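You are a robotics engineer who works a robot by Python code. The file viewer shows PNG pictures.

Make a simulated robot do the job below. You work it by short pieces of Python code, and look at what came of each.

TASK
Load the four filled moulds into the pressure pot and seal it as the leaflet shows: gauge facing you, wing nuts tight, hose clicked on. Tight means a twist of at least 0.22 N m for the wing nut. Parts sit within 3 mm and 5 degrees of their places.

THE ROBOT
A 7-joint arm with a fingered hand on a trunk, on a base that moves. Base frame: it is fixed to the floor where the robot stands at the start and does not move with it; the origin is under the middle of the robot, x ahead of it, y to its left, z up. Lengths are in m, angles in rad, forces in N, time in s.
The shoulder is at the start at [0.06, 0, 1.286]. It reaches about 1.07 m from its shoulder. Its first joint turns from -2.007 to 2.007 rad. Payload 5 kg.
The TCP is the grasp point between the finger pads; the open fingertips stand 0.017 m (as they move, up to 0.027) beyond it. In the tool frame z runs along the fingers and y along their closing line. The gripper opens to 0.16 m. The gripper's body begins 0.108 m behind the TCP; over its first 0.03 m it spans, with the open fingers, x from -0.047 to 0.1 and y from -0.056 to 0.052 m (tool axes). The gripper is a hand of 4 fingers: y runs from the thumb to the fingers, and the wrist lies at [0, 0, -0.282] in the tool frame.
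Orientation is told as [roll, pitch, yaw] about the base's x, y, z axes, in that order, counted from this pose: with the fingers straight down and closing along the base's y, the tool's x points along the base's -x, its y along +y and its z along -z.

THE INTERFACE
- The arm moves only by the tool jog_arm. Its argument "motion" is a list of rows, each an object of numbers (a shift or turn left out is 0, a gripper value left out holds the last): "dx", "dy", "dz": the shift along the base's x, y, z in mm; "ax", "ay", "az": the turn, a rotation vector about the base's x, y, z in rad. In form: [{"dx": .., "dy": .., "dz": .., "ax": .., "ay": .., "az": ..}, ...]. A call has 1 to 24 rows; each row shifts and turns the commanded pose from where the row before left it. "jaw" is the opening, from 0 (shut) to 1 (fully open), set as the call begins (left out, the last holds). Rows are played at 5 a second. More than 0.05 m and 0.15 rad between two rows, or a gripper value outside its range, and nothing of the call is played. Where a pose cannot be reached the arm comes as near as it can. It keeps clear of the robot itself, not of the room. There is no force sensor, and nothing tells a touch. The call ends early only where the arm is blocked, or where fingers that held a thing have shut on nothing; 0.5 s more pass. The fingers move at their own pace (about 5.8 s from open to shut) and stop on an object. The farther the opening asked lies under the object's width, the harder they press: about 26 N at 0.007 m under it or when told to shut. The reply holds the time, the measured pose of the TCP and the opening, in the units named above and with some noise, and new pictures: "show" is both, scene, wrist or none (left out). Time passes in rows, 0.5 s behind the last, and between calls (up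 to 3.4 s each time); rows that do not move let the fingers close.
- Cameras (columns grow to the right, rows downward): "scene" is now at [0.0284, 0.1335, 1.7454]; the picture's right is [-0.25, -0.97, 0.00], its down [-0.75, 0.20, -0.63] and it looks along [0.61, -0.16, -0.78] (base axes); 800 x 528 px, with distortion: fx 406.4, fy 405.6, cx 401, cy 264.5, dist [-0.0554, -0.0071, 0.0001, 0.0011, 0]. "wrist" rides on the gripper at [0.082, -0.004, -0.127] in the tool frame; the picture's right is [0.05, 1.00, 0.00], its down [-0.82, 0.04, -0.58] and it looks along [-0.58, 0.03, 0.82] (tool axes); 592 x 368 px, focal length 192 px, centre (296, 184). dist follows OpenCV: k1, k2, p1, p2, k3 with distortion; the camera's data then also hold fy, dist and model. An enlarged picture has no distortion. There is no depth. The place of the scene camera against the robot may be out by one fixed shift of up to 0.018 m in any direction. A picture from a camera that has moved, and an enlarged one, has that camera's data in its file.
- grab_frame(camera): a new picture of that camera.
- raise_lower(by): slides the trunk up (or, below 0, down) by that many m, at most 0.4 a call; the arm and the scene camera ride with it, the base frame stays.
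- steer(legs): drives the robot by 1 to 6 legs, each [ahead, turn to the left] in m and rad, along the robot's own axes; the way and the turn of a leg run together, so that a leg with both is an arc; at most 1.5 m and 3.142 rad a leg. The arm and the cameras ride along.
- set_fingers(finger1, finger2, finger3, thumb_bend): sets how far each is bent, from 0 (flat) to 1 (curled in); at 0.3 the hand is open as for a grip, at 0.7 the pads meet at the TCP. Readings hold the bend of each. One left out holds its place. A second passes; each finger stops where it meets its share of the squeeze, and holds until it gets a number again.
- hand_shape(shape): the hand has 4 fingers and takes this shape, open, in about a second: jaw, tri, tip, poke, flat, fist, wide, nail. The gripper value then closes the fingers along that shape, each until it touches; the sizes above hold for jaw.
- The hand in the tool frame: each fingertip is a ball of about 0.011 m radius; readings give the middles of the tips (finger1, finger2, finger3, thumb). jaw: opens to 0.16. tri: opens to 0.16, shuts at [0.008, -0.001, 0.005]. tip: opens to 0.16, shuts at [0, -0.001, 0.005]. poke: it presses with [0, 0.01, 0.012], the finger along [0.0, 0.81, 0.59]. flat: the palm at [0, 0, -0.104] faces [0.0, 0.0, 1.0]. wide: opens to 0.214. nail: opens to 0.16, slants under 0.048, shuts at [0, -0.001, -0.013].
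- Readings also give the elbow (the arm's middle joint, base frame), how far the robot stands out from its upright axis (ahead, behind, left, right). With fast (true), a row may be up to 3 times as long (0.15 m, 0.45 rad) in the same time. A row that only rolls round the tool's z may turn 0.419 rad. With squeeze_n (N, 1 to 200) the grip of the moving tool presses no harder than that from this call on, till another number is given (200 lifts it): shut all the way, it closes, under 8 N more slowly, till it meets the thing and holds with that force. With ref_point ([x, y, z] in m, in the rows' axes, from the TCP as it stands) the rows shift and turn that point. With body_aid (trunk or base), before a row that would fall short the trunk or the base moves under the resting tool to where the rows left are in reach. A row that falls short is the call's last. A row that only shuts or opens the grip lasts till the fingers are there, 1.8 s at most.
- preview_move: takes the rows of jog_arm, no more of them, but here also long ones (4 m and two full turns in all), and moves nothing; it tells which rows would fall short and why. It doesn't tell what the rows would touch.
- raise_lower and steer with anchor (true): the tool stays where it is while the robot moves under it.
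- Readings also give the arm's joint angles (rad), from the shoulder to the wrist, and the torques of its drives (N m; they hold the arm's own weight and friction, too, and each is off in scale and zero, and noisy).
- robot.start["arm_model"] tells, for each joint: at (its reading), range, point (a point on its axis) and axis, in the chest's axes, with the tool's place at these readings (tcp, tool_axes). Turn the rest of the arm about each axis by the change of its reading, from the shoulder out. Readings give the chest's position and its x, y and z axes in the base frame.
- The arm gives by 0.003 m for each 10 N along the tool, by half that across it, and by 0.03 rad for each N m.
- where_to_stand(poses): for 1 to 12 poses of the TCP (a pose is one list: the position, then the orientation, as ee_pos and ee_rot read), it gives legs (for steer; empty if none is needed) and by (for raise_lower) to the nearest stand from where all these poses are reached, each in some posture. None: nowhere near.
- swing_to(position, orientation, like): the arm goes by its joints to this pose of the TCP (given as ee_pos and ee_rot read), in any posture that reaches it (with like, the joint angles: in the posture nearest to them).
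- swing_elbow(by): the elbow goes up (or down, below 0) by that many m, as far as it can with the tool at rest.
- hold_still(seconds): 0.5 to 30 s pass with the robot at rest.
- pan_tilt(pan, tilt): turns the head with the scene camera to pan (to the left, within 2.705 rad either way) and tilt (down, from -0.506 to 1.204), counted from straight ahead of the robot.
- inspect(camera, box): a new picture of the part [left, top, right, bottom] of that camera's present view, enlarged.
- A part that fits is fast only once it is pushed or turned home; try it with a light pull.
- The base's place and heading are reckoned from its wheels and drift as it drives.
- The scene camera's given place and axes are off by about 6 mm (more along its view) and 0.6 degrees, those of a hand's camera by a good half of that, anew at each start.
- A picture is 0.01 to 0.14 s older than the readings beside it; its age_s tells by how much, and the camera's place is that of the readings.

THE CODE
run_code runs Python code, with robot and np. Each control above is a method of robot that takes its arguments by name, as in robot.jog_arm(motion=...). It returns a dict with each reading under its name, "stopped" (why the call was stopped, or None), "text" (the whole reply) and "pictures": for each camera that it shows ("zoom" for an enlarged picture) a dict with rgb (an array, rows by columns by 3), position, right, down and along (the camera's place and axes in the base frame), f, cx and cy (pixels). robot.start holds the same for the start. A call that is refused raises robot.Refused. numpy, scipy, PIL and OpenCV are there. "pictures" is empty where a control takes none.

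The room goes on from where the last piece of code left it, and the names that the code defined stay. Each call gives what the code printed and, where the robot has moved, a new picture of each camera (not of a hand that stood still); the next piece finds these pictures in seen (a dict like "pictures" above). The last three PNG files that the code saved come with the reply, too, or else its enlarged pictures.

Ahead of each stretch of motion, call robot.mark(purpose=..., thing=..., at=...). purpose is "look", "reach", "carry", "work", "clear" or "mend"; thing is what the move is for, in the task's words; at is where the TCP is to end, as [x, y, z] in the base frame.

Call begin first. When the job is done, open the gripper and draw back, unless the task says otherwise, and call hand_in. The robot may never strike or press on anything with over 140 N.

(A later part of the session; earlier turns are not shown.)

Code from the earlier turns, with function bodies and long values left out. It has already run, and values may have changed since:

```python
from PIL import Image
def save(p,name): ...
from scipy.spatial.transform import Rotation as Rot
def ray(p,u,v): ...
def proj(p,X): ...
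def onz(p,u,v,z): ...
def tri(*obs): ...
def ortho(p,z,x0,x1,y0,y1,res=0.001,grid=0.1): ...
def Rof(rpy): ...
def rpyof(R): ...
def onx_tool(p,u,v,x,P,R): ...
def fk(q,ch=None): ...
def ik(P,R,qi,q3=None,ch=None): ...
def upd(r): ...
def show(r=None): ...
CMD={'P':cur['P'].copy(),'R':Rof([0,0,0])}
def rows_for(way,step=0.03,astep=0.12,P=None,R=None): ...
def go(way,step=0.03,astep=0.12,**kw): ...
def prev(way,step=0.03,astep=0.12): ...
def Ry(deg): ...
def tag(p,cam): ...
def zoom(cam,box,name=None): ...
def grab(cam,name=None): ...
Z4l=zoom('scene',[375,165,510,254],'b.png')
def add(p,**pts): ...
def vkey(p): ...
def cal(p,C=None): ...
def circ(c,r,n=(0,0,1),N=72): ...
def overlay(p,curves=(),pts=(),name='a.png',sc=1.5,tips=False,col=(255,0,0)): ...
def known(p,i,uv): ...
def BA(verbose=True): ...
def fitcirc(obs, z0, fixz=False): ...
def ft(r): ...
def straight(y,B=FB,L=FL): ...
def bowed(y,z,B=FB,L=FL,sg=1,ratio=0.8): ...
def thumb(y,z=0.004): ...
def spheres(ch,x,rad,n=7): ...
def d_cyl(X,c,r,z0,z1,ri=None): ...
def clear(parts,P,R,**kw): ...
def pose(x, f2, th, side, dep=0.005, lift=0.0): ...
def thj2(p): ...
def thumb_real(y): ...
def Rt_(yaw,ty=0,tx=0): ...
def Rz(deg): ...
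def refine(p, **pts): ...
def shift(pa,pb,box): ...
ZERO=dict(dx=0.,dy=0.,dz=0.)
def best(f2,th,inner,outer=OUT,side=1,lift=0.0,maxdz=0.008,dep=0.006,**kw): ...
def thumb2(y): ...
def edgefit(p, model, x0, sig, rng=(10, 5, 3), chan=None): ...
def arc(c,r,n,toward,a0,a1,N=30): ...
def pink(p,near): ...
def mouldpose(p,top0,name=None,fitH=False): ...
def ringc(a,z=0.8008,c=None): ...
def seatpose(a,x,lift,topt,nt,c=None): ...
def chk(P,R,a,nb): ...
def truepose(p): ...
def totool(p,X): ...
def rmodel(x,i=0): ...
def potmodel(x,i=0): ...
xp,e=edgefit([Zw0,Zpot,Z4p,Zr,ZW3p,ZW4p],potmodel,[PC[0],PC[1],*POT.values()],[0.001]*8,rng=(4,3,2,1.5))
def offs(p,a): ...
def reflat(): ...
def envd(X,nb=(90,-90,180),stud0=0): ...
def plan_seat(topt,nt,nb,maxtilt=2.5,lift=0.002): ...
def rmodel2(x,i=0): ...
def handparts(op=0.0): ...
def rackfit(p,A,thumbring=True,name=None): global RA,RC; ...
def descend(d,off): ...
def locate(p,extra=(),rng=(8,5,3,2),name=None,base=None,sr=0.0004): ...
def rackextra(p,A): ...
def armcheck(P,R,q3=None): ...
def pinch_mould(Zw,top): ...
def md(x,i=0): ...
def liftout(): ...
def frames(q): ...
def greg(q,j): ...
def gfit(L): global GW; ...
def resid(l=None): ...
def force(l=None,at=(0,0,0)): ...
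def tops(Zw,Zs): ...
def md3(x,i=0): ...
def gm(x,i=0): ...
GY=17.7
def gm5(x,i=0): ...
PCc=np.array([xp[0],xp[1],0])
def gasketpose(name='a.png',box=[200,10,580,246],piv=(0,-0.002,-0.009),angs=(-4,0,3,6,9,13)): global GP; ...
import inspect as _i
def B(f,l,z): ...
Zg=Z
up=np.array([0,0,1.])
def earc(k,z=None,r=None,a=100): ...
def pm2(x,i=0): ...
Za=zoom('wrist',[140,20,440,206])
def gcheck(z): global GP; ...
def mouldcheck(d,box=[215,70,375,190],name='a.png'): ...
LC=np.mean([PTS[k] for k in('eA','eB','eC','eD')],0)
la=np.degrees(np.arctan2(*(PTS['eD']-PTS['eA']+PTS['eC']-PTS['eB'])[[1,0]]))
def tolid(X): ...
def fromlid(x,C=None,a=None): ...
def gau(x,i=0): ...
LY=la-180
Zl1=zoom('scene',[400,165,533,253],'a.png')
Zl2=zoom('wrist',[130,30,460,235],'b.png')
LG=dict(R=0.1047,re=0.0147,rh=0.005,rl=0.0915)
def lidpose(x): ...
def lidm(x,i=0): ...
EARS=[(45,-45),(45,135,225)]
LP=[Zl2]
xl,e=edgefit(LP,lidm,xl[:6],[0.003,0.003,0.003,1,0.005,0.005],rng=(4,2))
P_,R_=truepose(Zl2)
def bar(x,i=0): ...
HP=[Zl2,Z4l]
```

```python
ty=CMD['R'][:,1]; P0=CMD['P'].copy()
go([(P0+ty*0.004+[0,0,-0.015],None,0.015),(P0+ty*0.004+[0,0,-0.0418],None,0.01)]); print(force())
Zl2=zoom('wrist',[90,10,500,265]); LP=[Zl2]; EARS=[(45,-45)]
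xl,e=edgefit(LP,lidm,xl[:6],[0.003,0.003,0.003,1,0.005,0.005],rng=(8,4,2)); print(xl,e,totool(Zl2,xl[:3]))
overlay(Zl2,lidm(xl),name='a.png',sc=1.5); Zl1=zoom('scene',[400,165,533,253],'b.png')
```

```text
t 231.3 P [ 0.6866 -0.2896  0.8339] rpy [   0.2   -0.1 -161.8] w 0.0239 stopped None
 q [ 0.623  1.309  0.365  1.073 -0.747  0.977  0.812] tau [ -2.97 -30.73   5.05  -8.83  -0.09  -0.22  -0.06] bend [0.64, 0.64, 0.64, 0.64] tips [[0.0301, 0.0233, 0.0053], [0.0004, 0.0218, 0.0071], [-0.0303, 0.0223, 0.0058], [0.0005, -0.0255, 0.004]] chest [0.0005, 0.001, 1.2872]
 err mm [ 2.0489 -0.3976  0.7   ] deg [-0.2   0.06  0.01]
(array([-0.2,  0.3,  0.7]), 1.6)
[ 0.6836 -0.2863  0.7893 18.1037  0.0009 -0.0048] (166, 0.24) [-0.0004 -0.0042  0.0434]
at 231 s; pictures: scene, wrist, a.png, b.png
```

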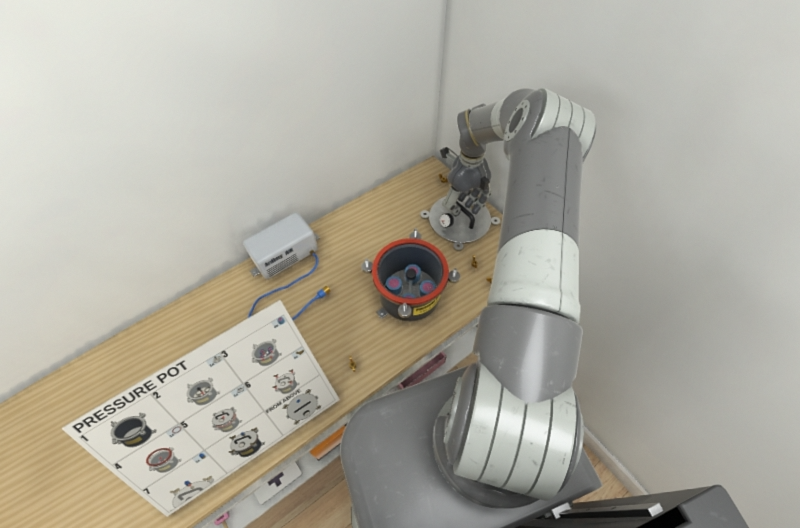

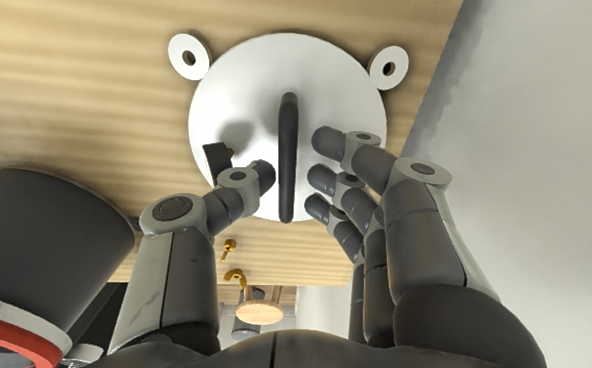

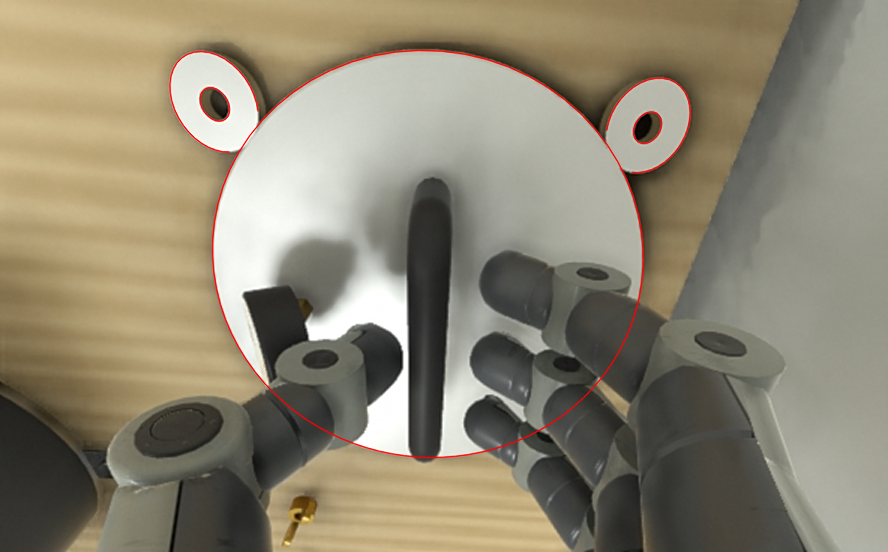

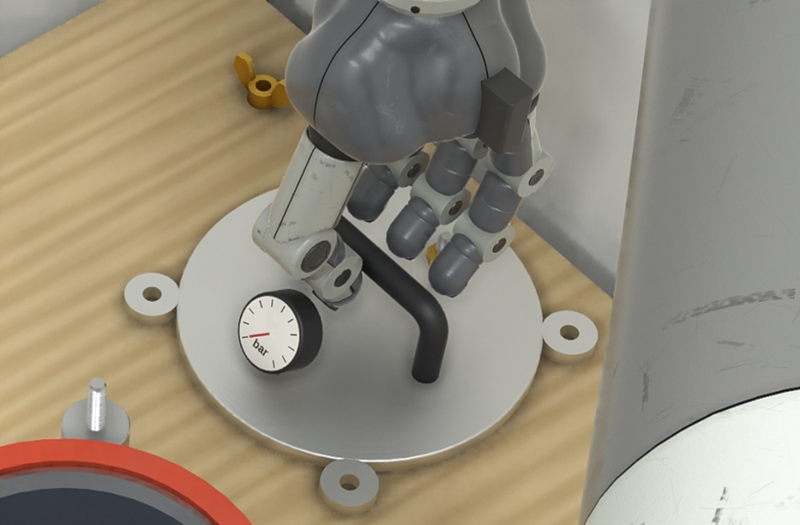

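```python
go([(CMD['P']-ty*0.003,None)],jaw=0.0)
ft(robot.jog_arm(motion=[ZERO]*3))
robot.mark(purpose='carry',thing='lid',at=[0.4947,-0.0564,0.961])
go([(CMD['P']+[0,0,0.03],None,0.01)]); print(force())
def lidfit(x0=None,name='a.png',box=[90,10,500,265]):
    global LP,EARS,Zl2,LT_
    Zl2=zoom('wrist',box); LP=[Zl2]; EARS=[(45,-45)]; P_,R_=truepose(Zl2)
    c=P_+R_@LT_; yaw=np.degrees(np.arctan2(R_[1,0],R_[0,0]))
    x,e=edgefit(LP,lidm,[*c,yaw,0,0],[0.003,0.003,0.003,2,0.04,0.04],rng=(12,8,4,2)); c,Q=lidpose(x); LT_=totool(Zl2,c)
    print('lid',x[:4],'tilt',np.degrees(x[4:]),e,'tool',LT_,'rel',np.degrees(Rot.from_matrix((R_@np.diag([1,-1,-1])).T@Q).as_rotvec()))
    if name: overlay(Zl2,lidm(x),name=name,sc=1.5)
    return x
LT_=np.array([-0.0004,-0.001,0.0445]); xl=lidfit()
```

```text
t 232.0 P [ 0.6851 -0.2859  0.8311] rpy [   0.3   -0.1 -161.9] w 0.0116 stopped None
 q [ 0.621  1.304  0.365  1.086 -0.747  0.969  0.822] tau [ -3.32 -31.     5.53  -8.42  -0.02  -0.12  -0.16] bend [0.67, 0.67, 0.67, 0.67] tips [[0.0303, 0.0165, 0.0058], [-0.0006, 0.0161, 0.0068], [-0.0297, 0.0161, 0.0068], [-0.0007, -0.0186, 0.0038]] chest [0.0002, 0.001, 1.2872]
 err mm [ 1.4851  0.4522 -2.1   ] deg [-0.31  0.02 -0.1 ]
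233.2 jaw 0.0085 [0.69, 0.68, 0.68, 0.67] [[0.0306, 0.0141, 0.0062], [-0.0003, 0.0135, 0.0059], [-0.03, 0.0134, 0.0058], [-0.0004, -0.0174, 0.0042]] None
t 234.3 P [ 0.6842 -0.2885  0.8624] rpy [   0.3   -0.1 -161.9] w 0.0084 stopped None
 q [ 0.642  1.246  0.393  1.129 -0.773  0.998  0.827] tau [ -3.41 -36.05   7.14 -11.02  -0.08  -0.09  -0.18] bend [0.69, 0.68, 0.68, 0.67] tips [[0.0306, 0.0141, 0.0062], [-0.0003, 0.0135, 0.0059], [-0.03, 0.0134, 0.0058], [-0.0004, -0.0174, 0.0042]] chest [0.0003, -0.001, 1.2883]
 err mm [ 0.5851 -2.1478 -0.8   ] deg [-0.31  0.02 -0.1 ]
(array([ 0.1, -0.3, -8. ]), 2.3)
lid [ 0.6823 -0.2875  0.819  17.9046] tilt [ 0.2011 -0.7973] (168, 0.24) tool [-0.     -0.0013  0.0428] rel [ 0.0587 -0.902  -0.1598]
at 234 s; pictures: scene, wrist, a.png
```

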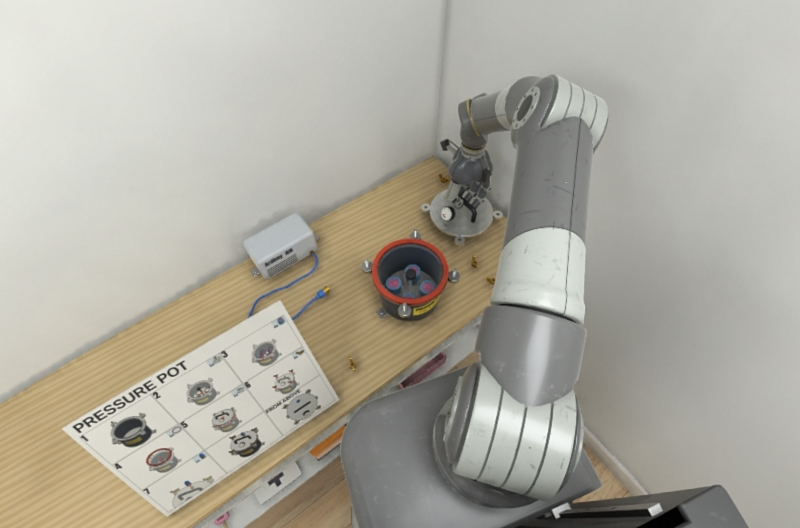

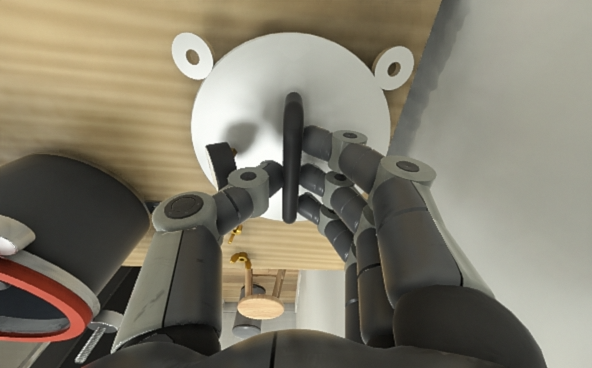

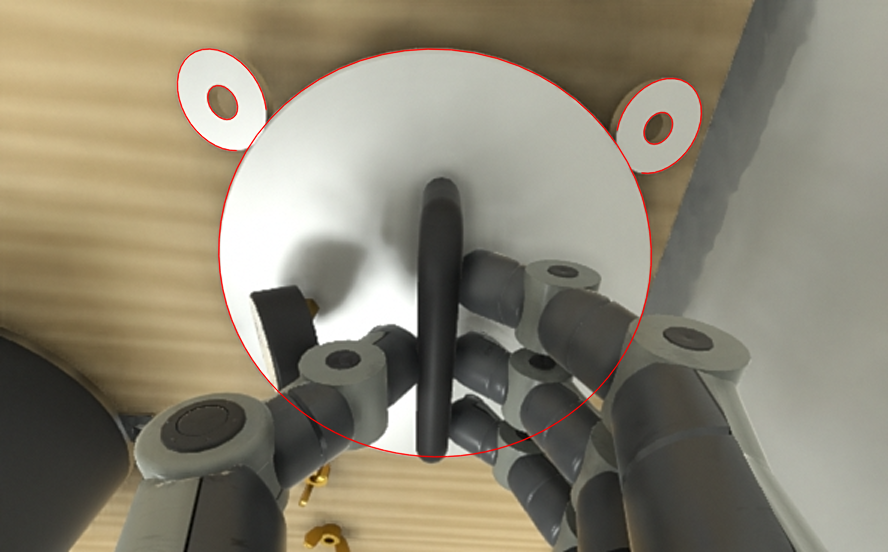

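```python
Zpg=zoom('scene',[345,235,478,323],'c.png')
LY2=GY-90
go([(np.array([0.678,-0.278,0.94]),Ry(LY+15),0.035),(np.array([0.66,-0.258,0.995]),Ry(LY+30),0.035),(np.array([0.60,-0.185,1.012]),Ry(LY+55),0.035),(np.array([0.52,-0.087,1.008]),Ry(LY+83),0.035),(np.array([PCc[0]+0.0012,PCc[1]+0.0004,0.993]),Ry(LY2),0.015)])
xl=lidfit(); Zs=zoom('scene',[345,225,478,313],'b.png')
```

```text
t 238.3 P [ 0.4964 -0.055   0.9923] rpy [ -0.1   0.1 -72.4] w 0.0084 stopped None
 q [ 0.773  0.658  0.749  2.152 -0.97   0.73   0.042] tau [ -2.25 -20.02   8.61  -7.37  -0.07  -0.25  -0.11] bend [0.69, 0.68, 0.68, 0.67] tips [[0.0306, 0.0141, 0.0062], [-0.0003, 0.0135, 0.0059], [-0.03, 0.0141, 0.0072], [-0.0004, -0.0174, 0.0042]] chest [0.0004, 0.0002, 1.2883]
 err mm [ 0.5262  1.0193 -0.7   ] deg [ 0.09  0.09 -0.06]
lid [  0.4955  -0.0541   0.9507 107.4034] tilt [0.9511 0.6775] (166, 0.26) tool [-0.     -0.0008  0.0428] rel [ 0.3051 -0.9624 -0.2548]
at 238 s; pictures: scene, wrist, c.png, a.png, b.png
```

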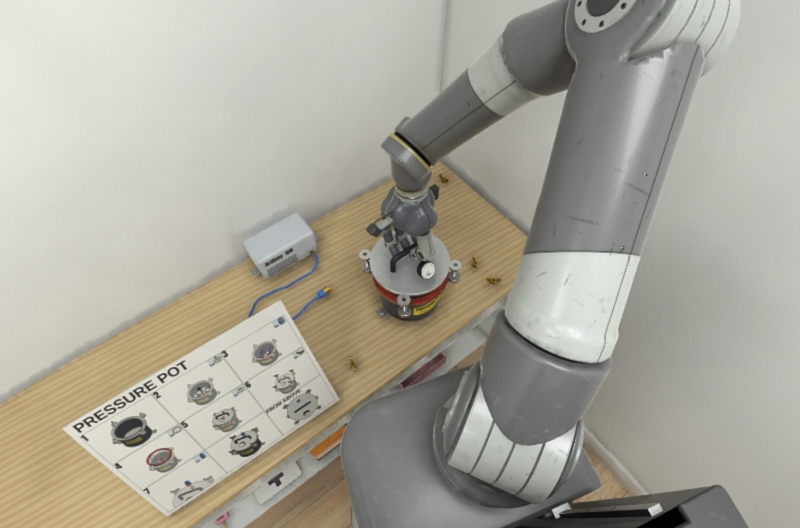

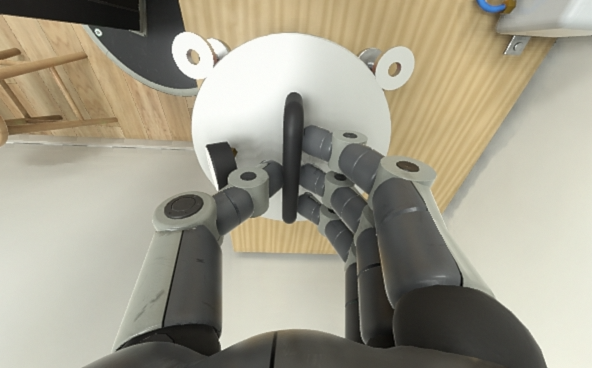

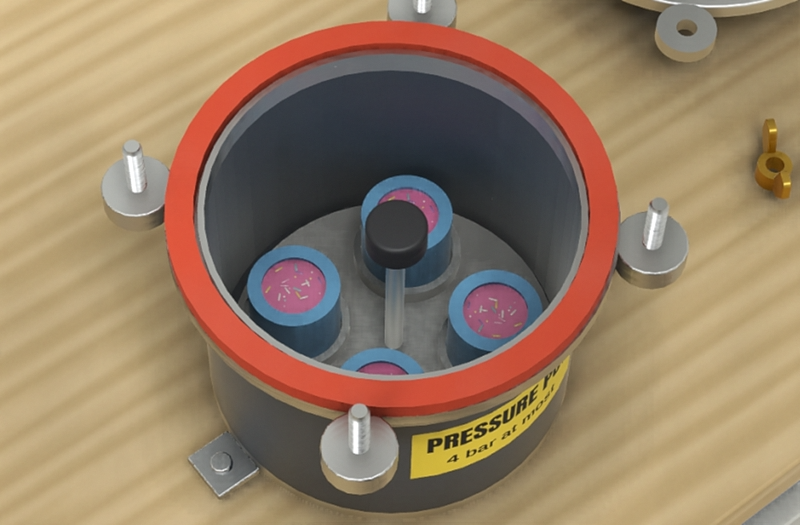

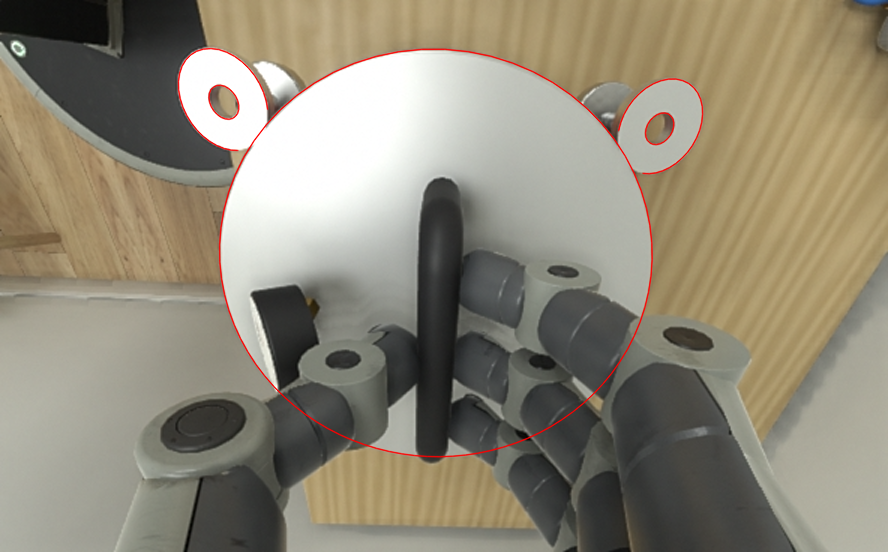

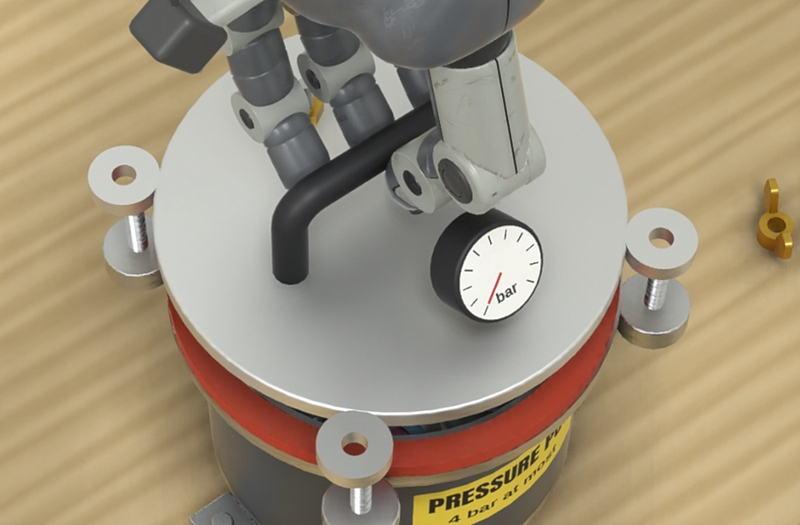

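```python
def potE(x,ks,a=100):
    # x: cx,cy,z,angle,R,re
    L=[]
    for k in ks:
        t=np.radians(x[3]+90*k); o=np.array([np.cos(t),np.sin(t),0]); L.append(arc(np.array(x[:3])+o*x[4],x[5],up,o,-a,a))
    return L
def m(x,i=0): return potE(x,(1,2))+[circ(np.array([x[0],x[1],x[2]+0.0045]),xp[4],N=150)]
x,e=edgefit([Za,Zg],m,[xp[0],xp[1]+0.001,0.9014,62.7,0.1047,0.0145],[0.002,0.002,0.002,1,0.001,0.001],rng=(5,3,2)); print(x,e)
overlay(Za,m(x),name='a.png',sc=2)
def m(x,i=0): return potE(x,(0,1,2),130)
x2,e=edgefit([Zpg],m,[xp[0],xp[1],0.9014,62.7,0.1047,0.0145],[0.002,0.002,0.0001,1,0.001,0.001],rng=(5,3,2)); print(x2,e)
overlay(Zpg,m(x2),name='b.png',sc=2)
```

```text
[ 0.4946 -0.0555  0.9021 62.5102  0.1045  0.0146] (345, 0.3)
[ 0.4941 -0.0567  0.9014 62.5938  0.1045  0.0147] (88, 0.24)
at 238 s; pictures: a.png, b.png
```

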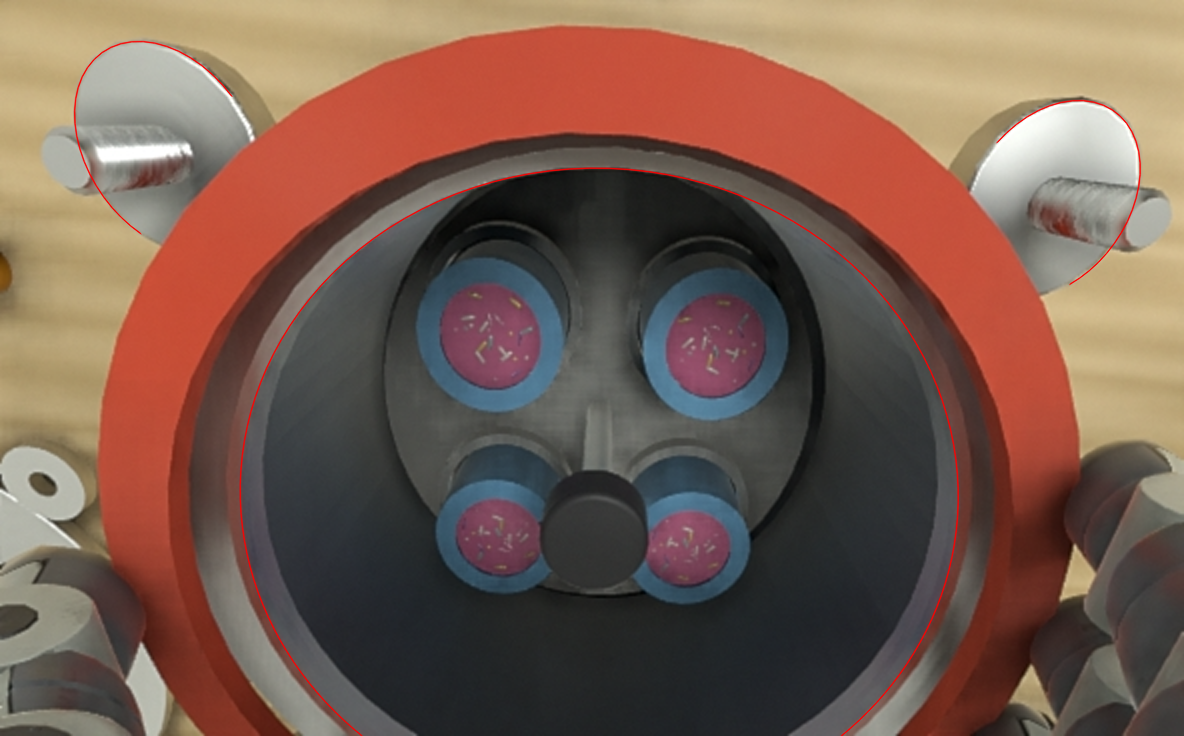

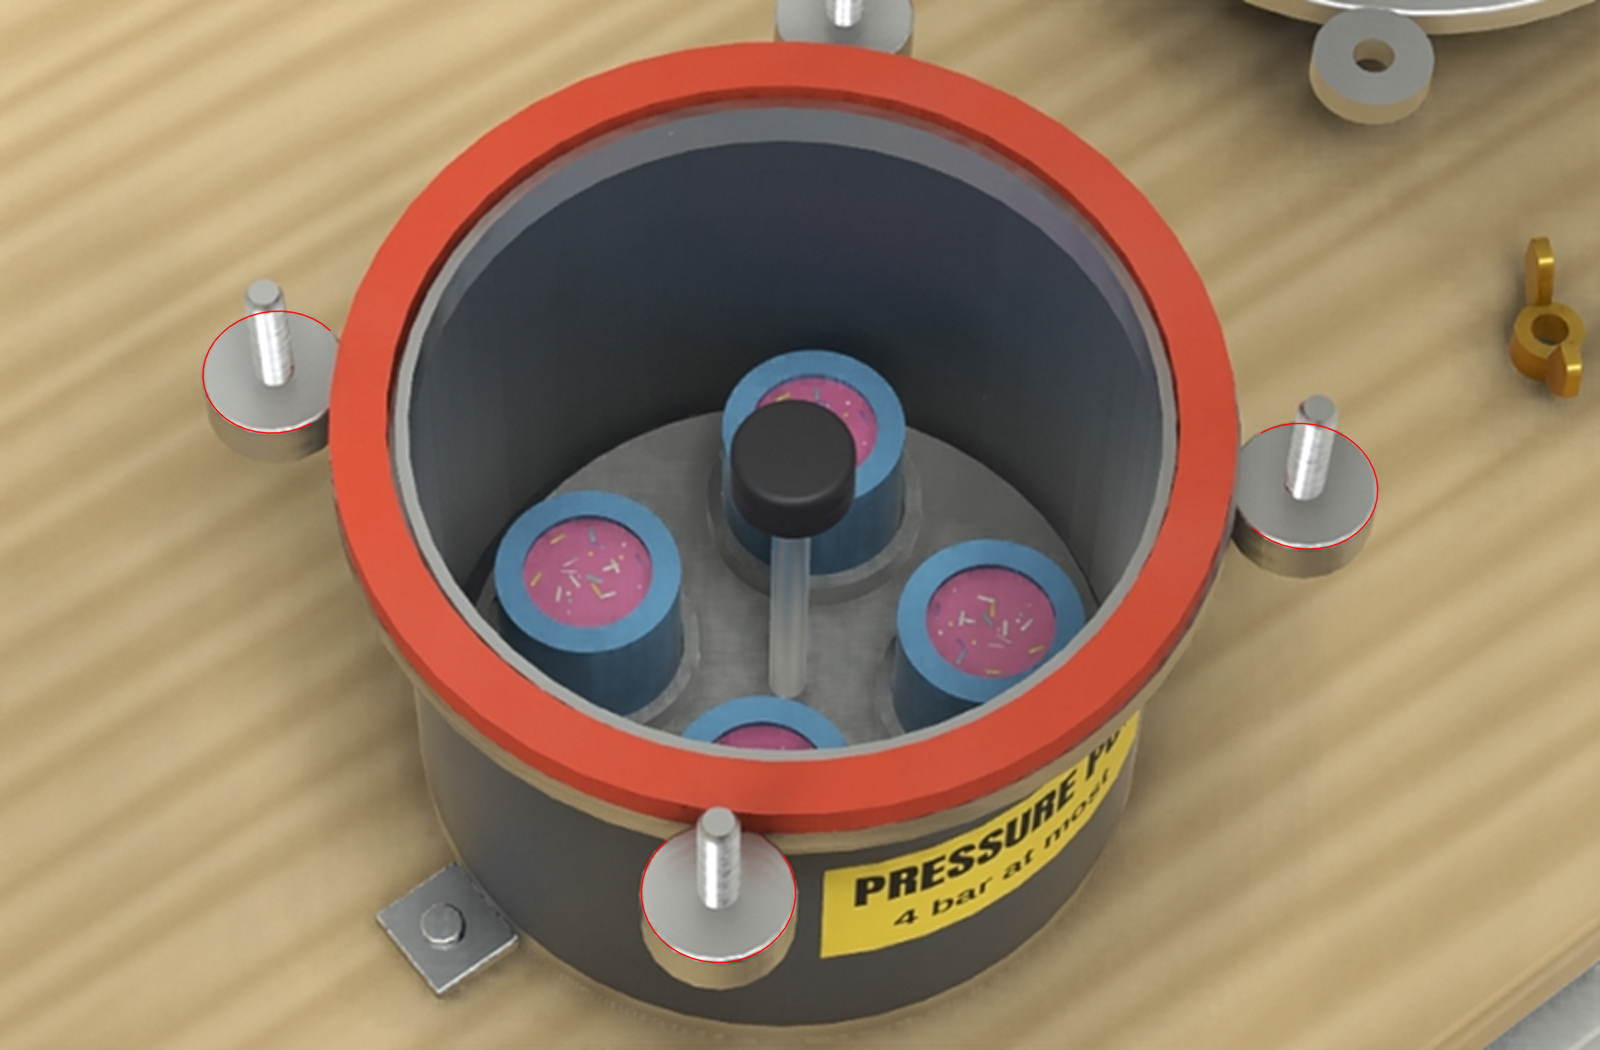

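```python
PE=np.array([0.4945,-0.0565,0.9015,62.55,0.1045,0.0146]); LG['R']=0.1045
STUD=[PE[:2]+PE[4]*np.array([np.cos(np.radians(PE[3]+90*k)),np.sin(np.radians(PE[3]+90*k))]) for k in range(4)]
def hidden(X,cam,x):
    c,Q=lidpose(x); h=np.zeros(len(X),bool)
    for dz in (0,-0.004,-0.008):
        o=(cam-c)@Q; Y=(X-c)@Q; t=(dz-o[2])/(Y[:,2]-o[2]); I=o+(Y-o)*t[:,None]
        h|=np.hypot(I[:,0],I[:,1])<0.094
        for a in (45,135,225,315): h|=np.hypot(I[:,0]-0.1045*np.cos(np.radians(a)),I[:,1]-0.1045*np.sin(np.radians(a)))<0.016
    return h
def runs(X,ok):
    L=[];i=0
    while i<len(X):
        j=i
        while j<len(X) and ok[j]: j+=1
        if j-i>=3: L.append(X[i:j])
        i=j+1
    return L
def lidjoint(x0):
    global LP,EARS
    ps=[zoom('scene',[340,228,482,322]),zoom('wrist',[160,20,260,82]),zoom('wrist',[330,35,430,97]),zoom('wrist',[160,20,430,188])]
    LP=ps; EARS=[(-45,45,135),(45,),(-45,),(45,-45)]; vis=[]
    for i,ks in enumerate([(0,1,2),(1,),(0,),()]):
        L=[]
        for k in ks:
            X=circ(np.array([*STUD[k],PE[2]]),PE[5],N=72); ok=~hidden(X,cal(ps[i])['position'],x0)&(np.linalg.norm(X[:,:2]-PE[:2],axis=1)>0.096); L+=runs(X,ok)
        vis.append(L)
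    def m(x,i=0):
        d=x[6:9] if i==0 else x[9:12]
        L=lidm(x[:6],i)
        if i in(1,2): L=L[:-1]
        return [q+d for q in L+vis[i]]
    x,e=edgefit(ps,m,[*x0,0,0,0,0,0,0],[0.003,0.003,0.003,2,0.04,0.04]+[0.0005]*6,rng=(10,6,4,2))
    print('lid-pot mm',(x[:2]-PE[:2])*1000,'z',x[2].round(4),'dyaw',round(x[3]-PE[3]-45,2),'tilt',np.degrees(x[4:6]),'views',x[6:]*1000,e)
    overlay(ps[0],m(x,0),name='a.png',sc=1.5); overlay(ps[1],m(x,1),name='b.png',sc=1); overlay(ps[2],m(x,2),name='c.png',sc=1)
    return x
xj=lidjoint(xl)
```

```text
lid-pot mm [1.1293 1.8061] z 0.9505 dyaw -0.16 tilt [0.848  0.3534] views [-0.9965  0.0084  0.5051 -0.1938  0.6843  0.8602] (605, 0.31)
at 238 s; pictures: a.png, b.png, c.png
```

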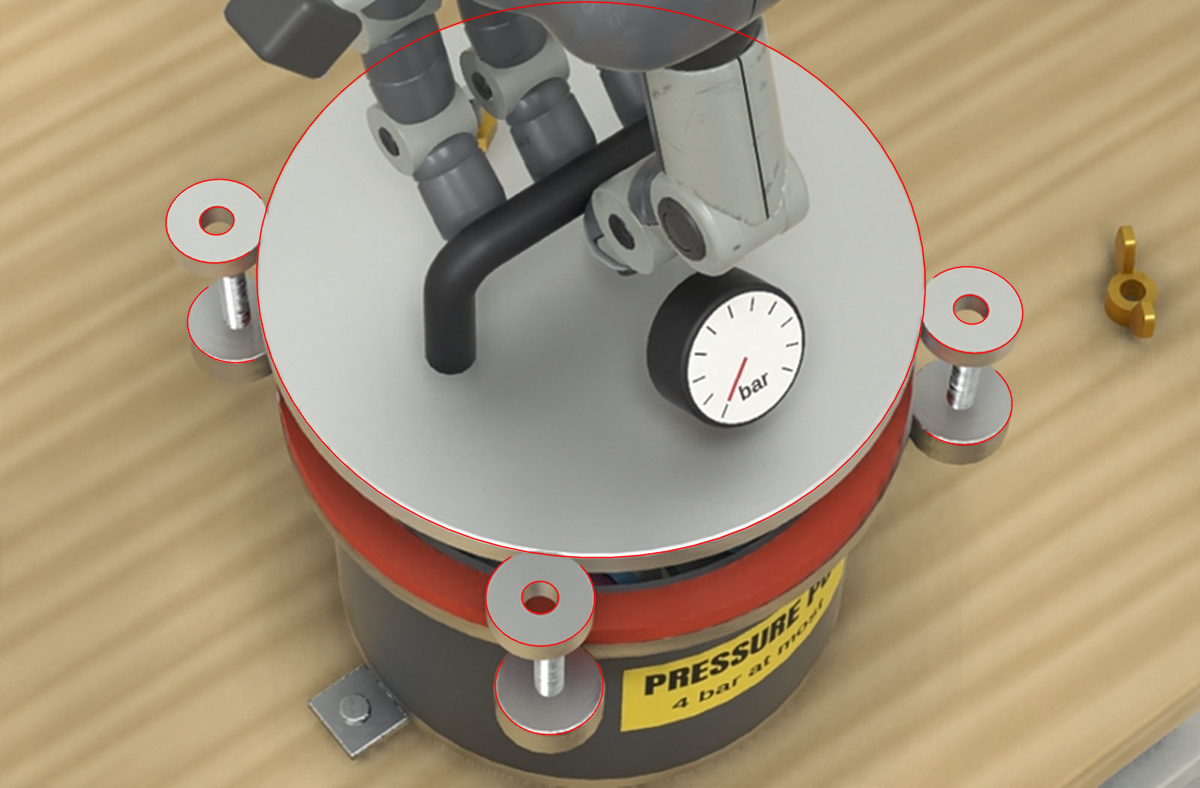

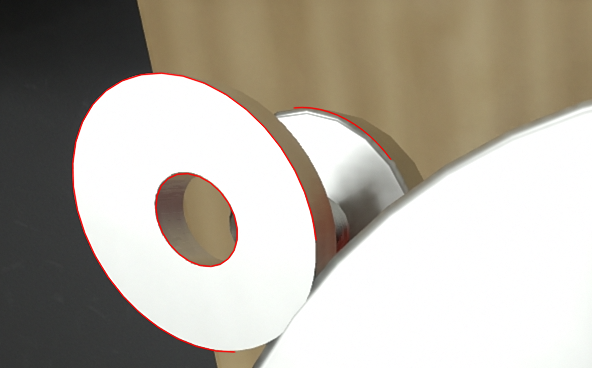

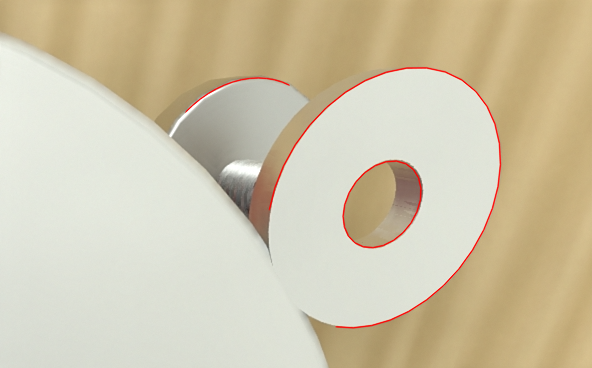

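```python
def lidmove(xj,dz,gain=1.0,tg=0.8,step=0.005):
    Q=Rot.from_rotvec([-xj[4]*tg,-xj[5]*tg,-np.radians(xj[3]-PE[3]-45)*gain]).as_matrix()
    off=CMD['R']@LT_; c=CMD['P']+off+np.array([*(PE[:2]-xj[:2])*gain,dz])
    go([(c-Q@off,Q@CMD['R'],step)]); print(force())
lidmove(xj,-0.0105)
xl=lidfit(name=None); xj=lidjoint(xl)
```

```text
t 239.2 P [ 0.4957 -0.057   0.9833] rpy [  0.1  -0.5 -72.4] w 0.0084 stopped None
 q [ 0.747  0.668  0.716  2.159 -0.998  0.698  0.084] tau [ -2.13 -20.58   8.05  -6.66   0.04  -0.07  -0.19] bend [0.69, 0.68, 0.68, 0.67] tips [[0.0306, 0.0141, 0.0062], [-0.0003, 0.0135, 0.0059], [-0.03, 0.0141, 0.0072], [-0.0004, -0.0174, 0.0042]] chest [0.0006, 0.0001, 1.2883]
 err mm [1.1682 0.3167 0.8028] deg [ 0.22  0.02 -0.22]
(array([ 0.6,  0.2, -7.1]), 2.5)
lid [  0.4954  -0.0571   0.9392 107.3574] tilt [0.5248 0.2086] (167, 0.3) tool [ 0.0001 -0.0011  0.0426] rel [ 0.0999 -0.9982 -0.2764]
lid-pot mm [-0.1514 -0.4805] z 0.9404 dyaw -0.18 tilt [0.1709 0.1925] views [-0.8049 -0.0229  0.2216  1.2815 -0.1287 -0.5617] (611, 0.43)
at 239 s; pictures: scene, wrist, a.png, b.png, c.png
```

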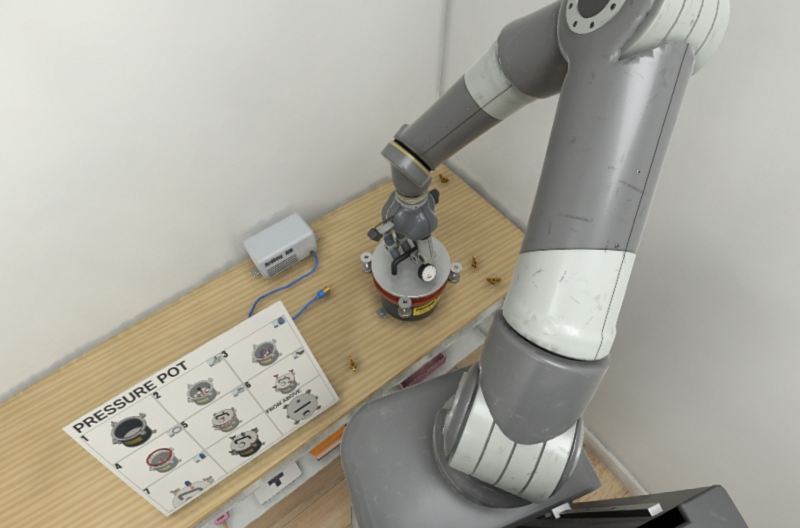

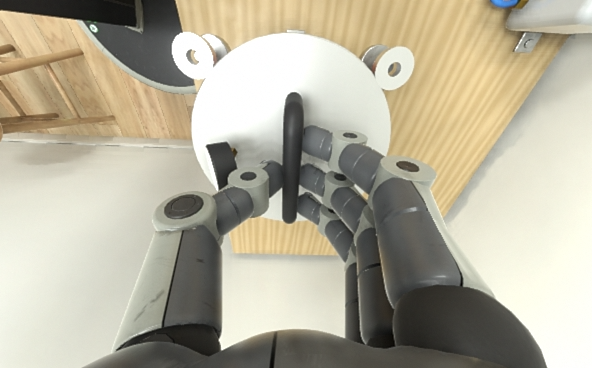

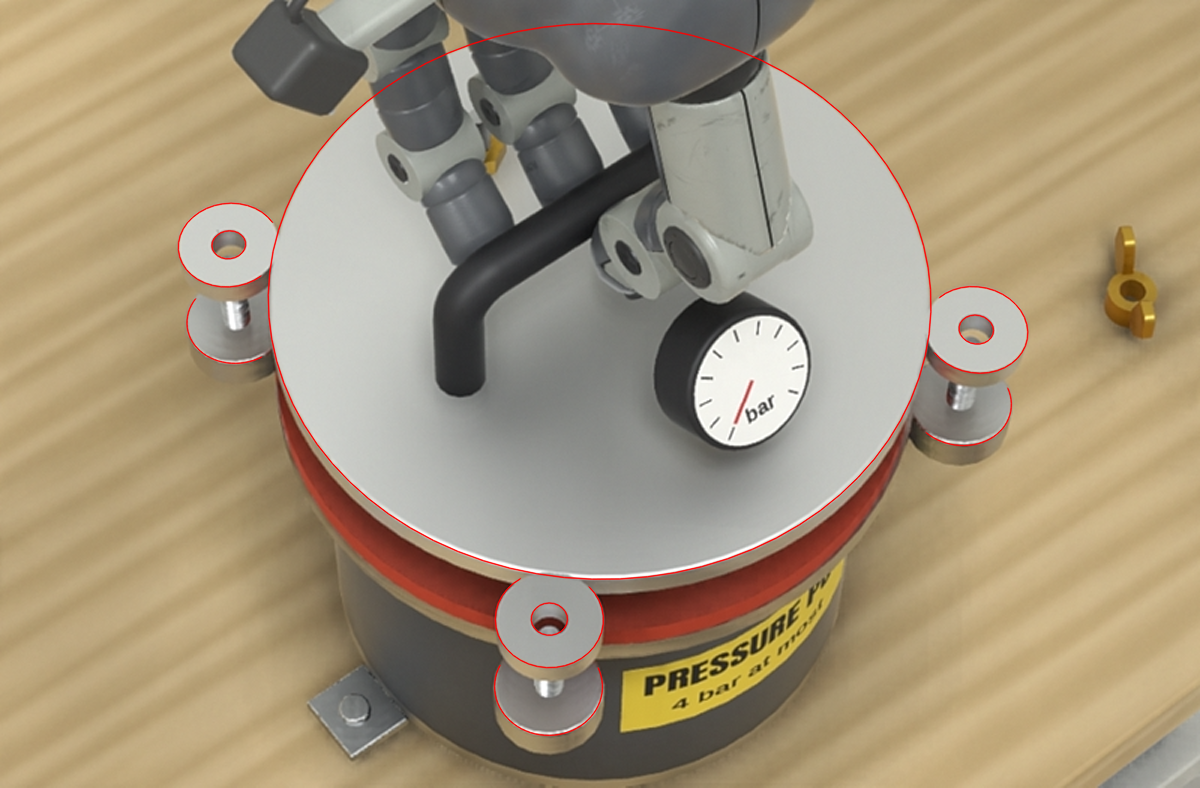

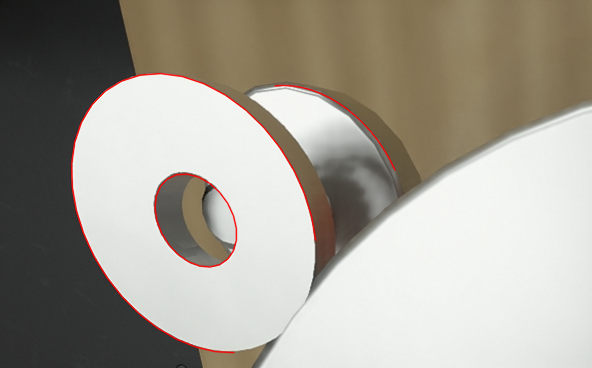

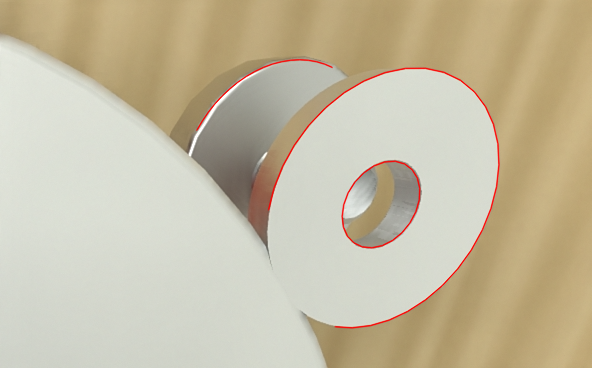

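```python
def studc(k,d=np.zeros(3)): return [circ(np.array([*STUD[k],0.9305])+d,0.003),circ(np.array([*STUD[k],0.9295])+d,0.004)]
def holec(x,a,d=np.zeros(3)):
    c,Q=lidpose(x); e=c+Q@np.array([np.cos(np.radians(a)),np.sin(np.radians(a)),0])*LG['R']+d
    return [circ(e,0.0048,Q[:,2]),circ(e-Q[:,2]*0.008,0.0048,Q[:,2])]
def zat(cam,X,w):
    p=grab(cam); u,v=proj(cal(p),np.array(X,float))[0]; h=w*(0.66 if cam=='scene' else 0.6216)
    W,H=(800,528) if cam=='scene' else (592,368); u=np.clip(u,w/2,W-w/2); v=np.clip(v,h/2,H-h/2)
    return zoom(cam,[u-w/2,v-h/2,u+w/2,v+h/2])
def crop(p,X,half,curves=(),sc=4):
    overlay(p,curves,name='tmp.jpg',sc=sc); im=np.array(Image.open('tmp.jpg')); u,v=((proj(cal(p),np.array(X,float))[0]+0.5)*sc).astype(int); h=int(half*sc)
    im=np.pad(im,((h,h),(h,h),(0,0))); return im[v:v+2*h,u:u+2*h]
T=[crop(LP[1],[*STUD[1],0.935],70,studc(1,xj[9:])+holec(xj,45,xj[9:]),3),crop(LP[2],[*STUD[0],0.935],70,studc(0,xj[9:])+holec(xj,-45,xj[9:]),3)]
Image.fromarray(np.hstack(T)).save('a.png')
T=[crop(LP[0],[*STUD[k],0.925],52.5,studc(k,xj[6:9])+holec(xj,a,xj[6:9]),4) for k,a in((0,-45),(1,45),(2,135))]
Image.fromarray(np.hstack(T)).save('b.png')
```

```text
at 239 s; pictures: a.png, b.png
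```

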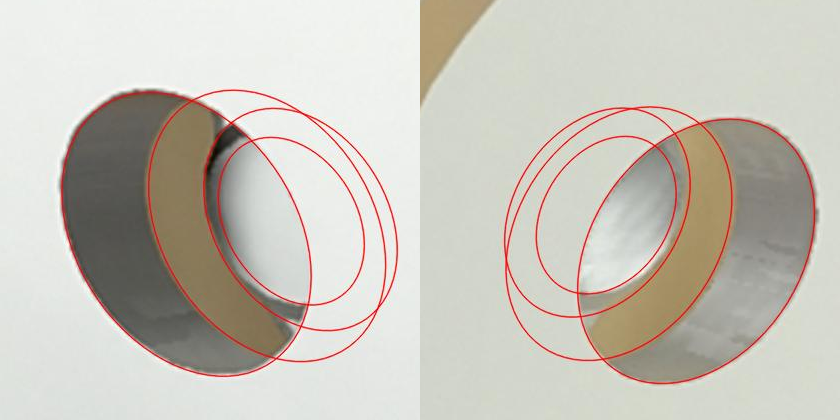

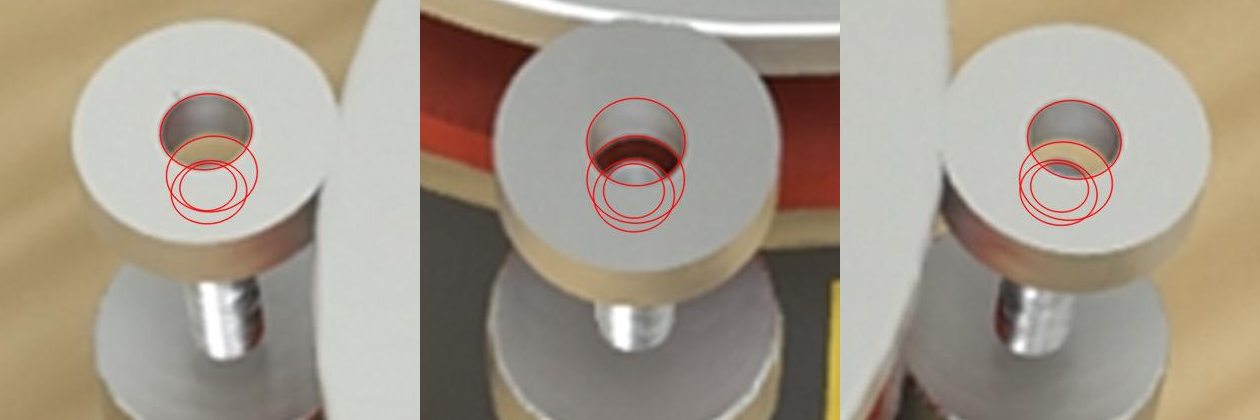

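```python
Q=Rz(0.18); P1=CMD['P']+np.array([0.0001,0.0004,-0.0008])
go([(P1,Q@CMD['R']),(P1+[0,0,-0.006],None,0.002)]); print(force())
xl=lidfit(name=None); xj=lidjoint(xl)
```

```text
t 240.2 P [ 0.4961 -0.0563  0.9754] rpy [  0.1  -0.5 -72.4] w 0.0084 stopped None
 q [ 0.733  0.682  0.7    2.157 -1.009  0.686  0.101] tau [ -2.75 -21.03   7.93  -7.16  -0.06  -0.17  -0.08] bend [0.69, 0.68, 0.68, 0.67] tips [[0.0306, 0.0141, 0.0062], [-0.0003, 0.0135, 0.0059], [-0.03, 0.0141, 0.0072], [-0.0004, -0.0174, 0.0042]] chest [0.0006, 0.0001, 1.2883]
 err mm [ 1.4682  0.6167 -0.2972] deg [ 0.22  0.02 -0.4 ]
(array([-0.1,  0.3, -7.3]), 0.6)
lid [  0.496   -0.0559   0.9315 107.247 ] tilt [1.351  1.0946] (165, 0.32) tool [ 0.0001 -0.0008  0.0438] rel [ 0.709  -1.9183 -0.2862]
lid-pot mm [0.2105 0.2724] z 0.9333 dyaw -0.28 tilt [0.1286 0.2095] views [-0.8234 -0.1019  0.4501  1.1481  0.1885  0.2362] (577, 0.42)
at 240 s; pictures: scene, wrist, a.png, b.png, c.png
```

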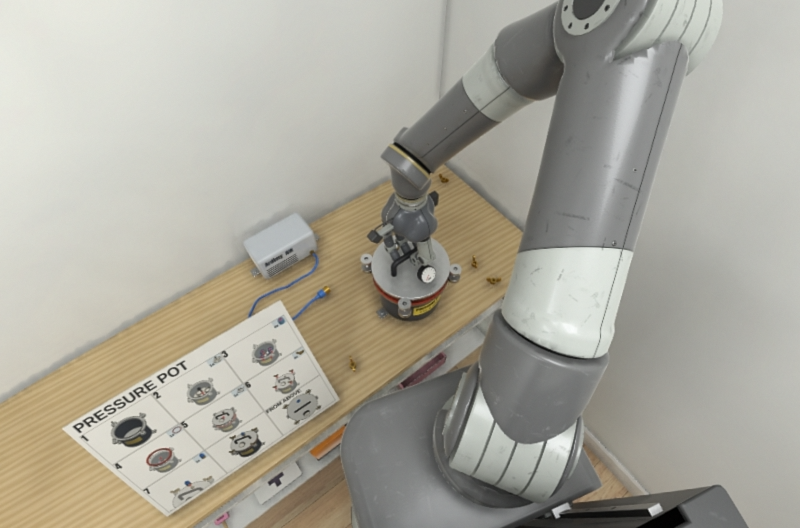

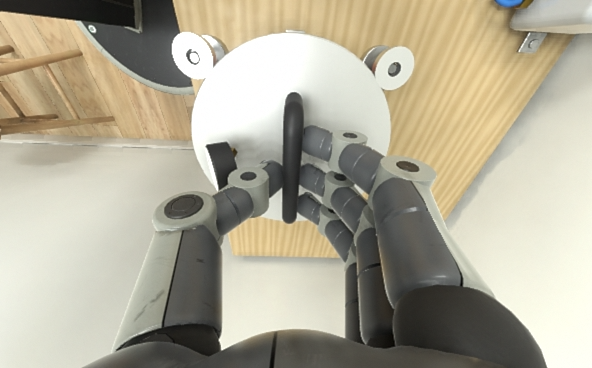

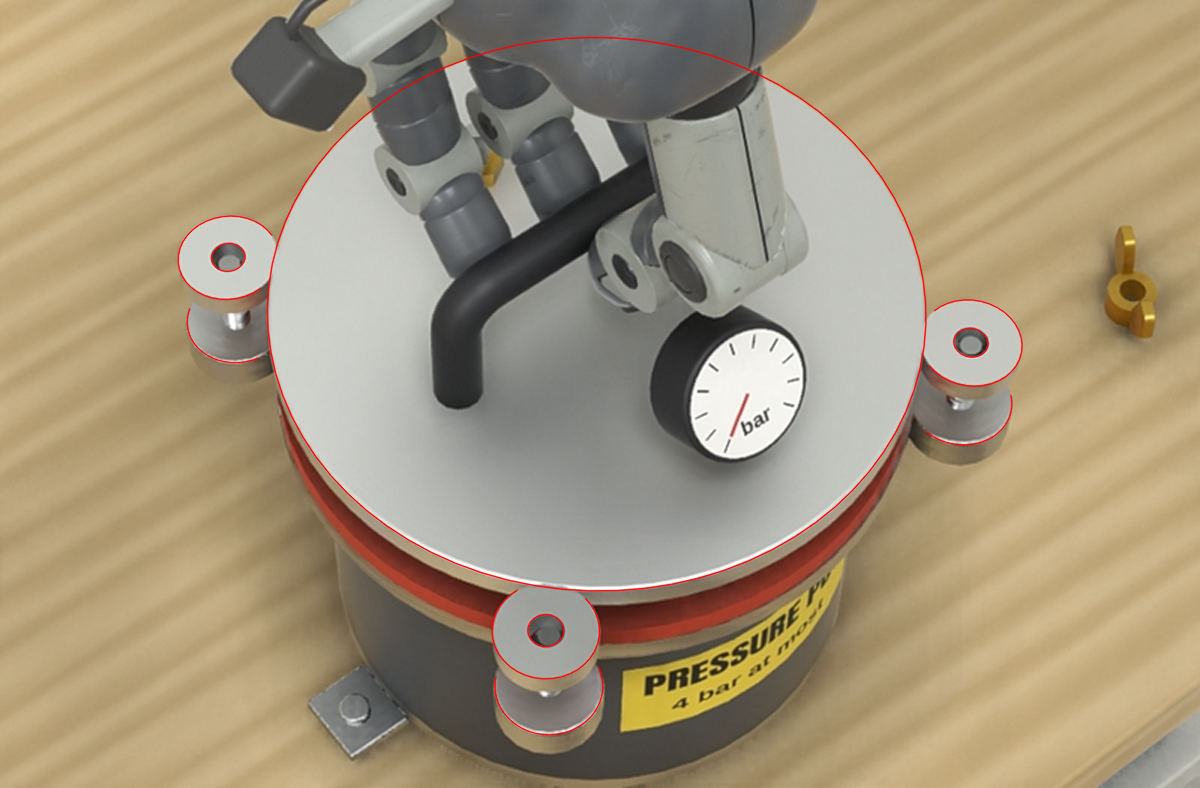

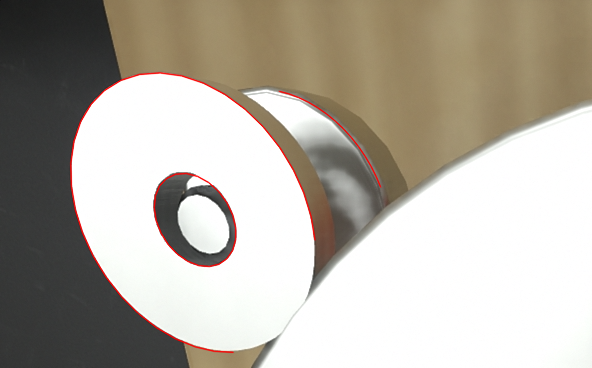

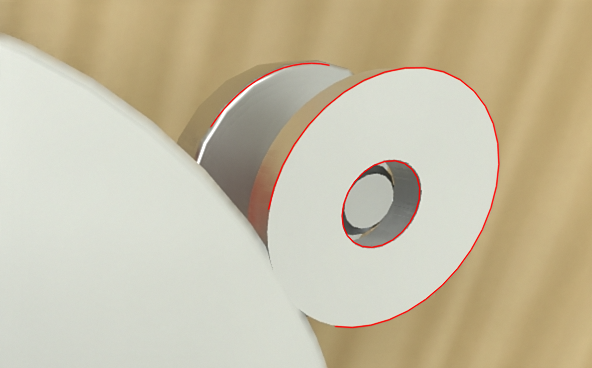

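```python
go([(CMD['P']+np.array([-0.0004,-0.0004,-0.0178]),Rz(0.15)@CMD['R'],0.004)]); print(force())
xl=xj[:6].copy(); xl[2]=0.9175; xj=lidjoint(xl)
```

```text
t 241.5 P [ 0.4969 -0.0551  0.9605] rpy [  0.2  -0.6 -72. ] w 0.0081 stopped None
 q [ 0.71   0.719  0.672  2.152 -1.056  0.656  0.145] tau [ -3.67 -18.48   7.25  -4.95   0.13  -0.02  -0.04] bend [0.69, 0.68, 0.69, 0.67] tips [[0.0306, 0.0141, 0.0062], [-0.0003, 0.0135, 0.0059], [-0.0302, 0.013, 0.0058], [-0.0004, -0.0174, 0.0042]] chest [0.0007, 0.0008, 1.2898]
 err mm [2.6682 2.2167 2.6028] deg [ 0.2  -0.11 -0.15]
(array([ 0.9, -0.8, -0.5]), 1.9)
lid-pot mm [0.1027 0.272 ] z 0.9159 dyaw 0.0 tilt [0.0656 0.1607] views [-0.161  -0.1663  1.65    0.4763  0.1317  2.3705] (517, 0.4)
at 242 s; pictures: scene, wrist, a.png, b.png, c.png
```

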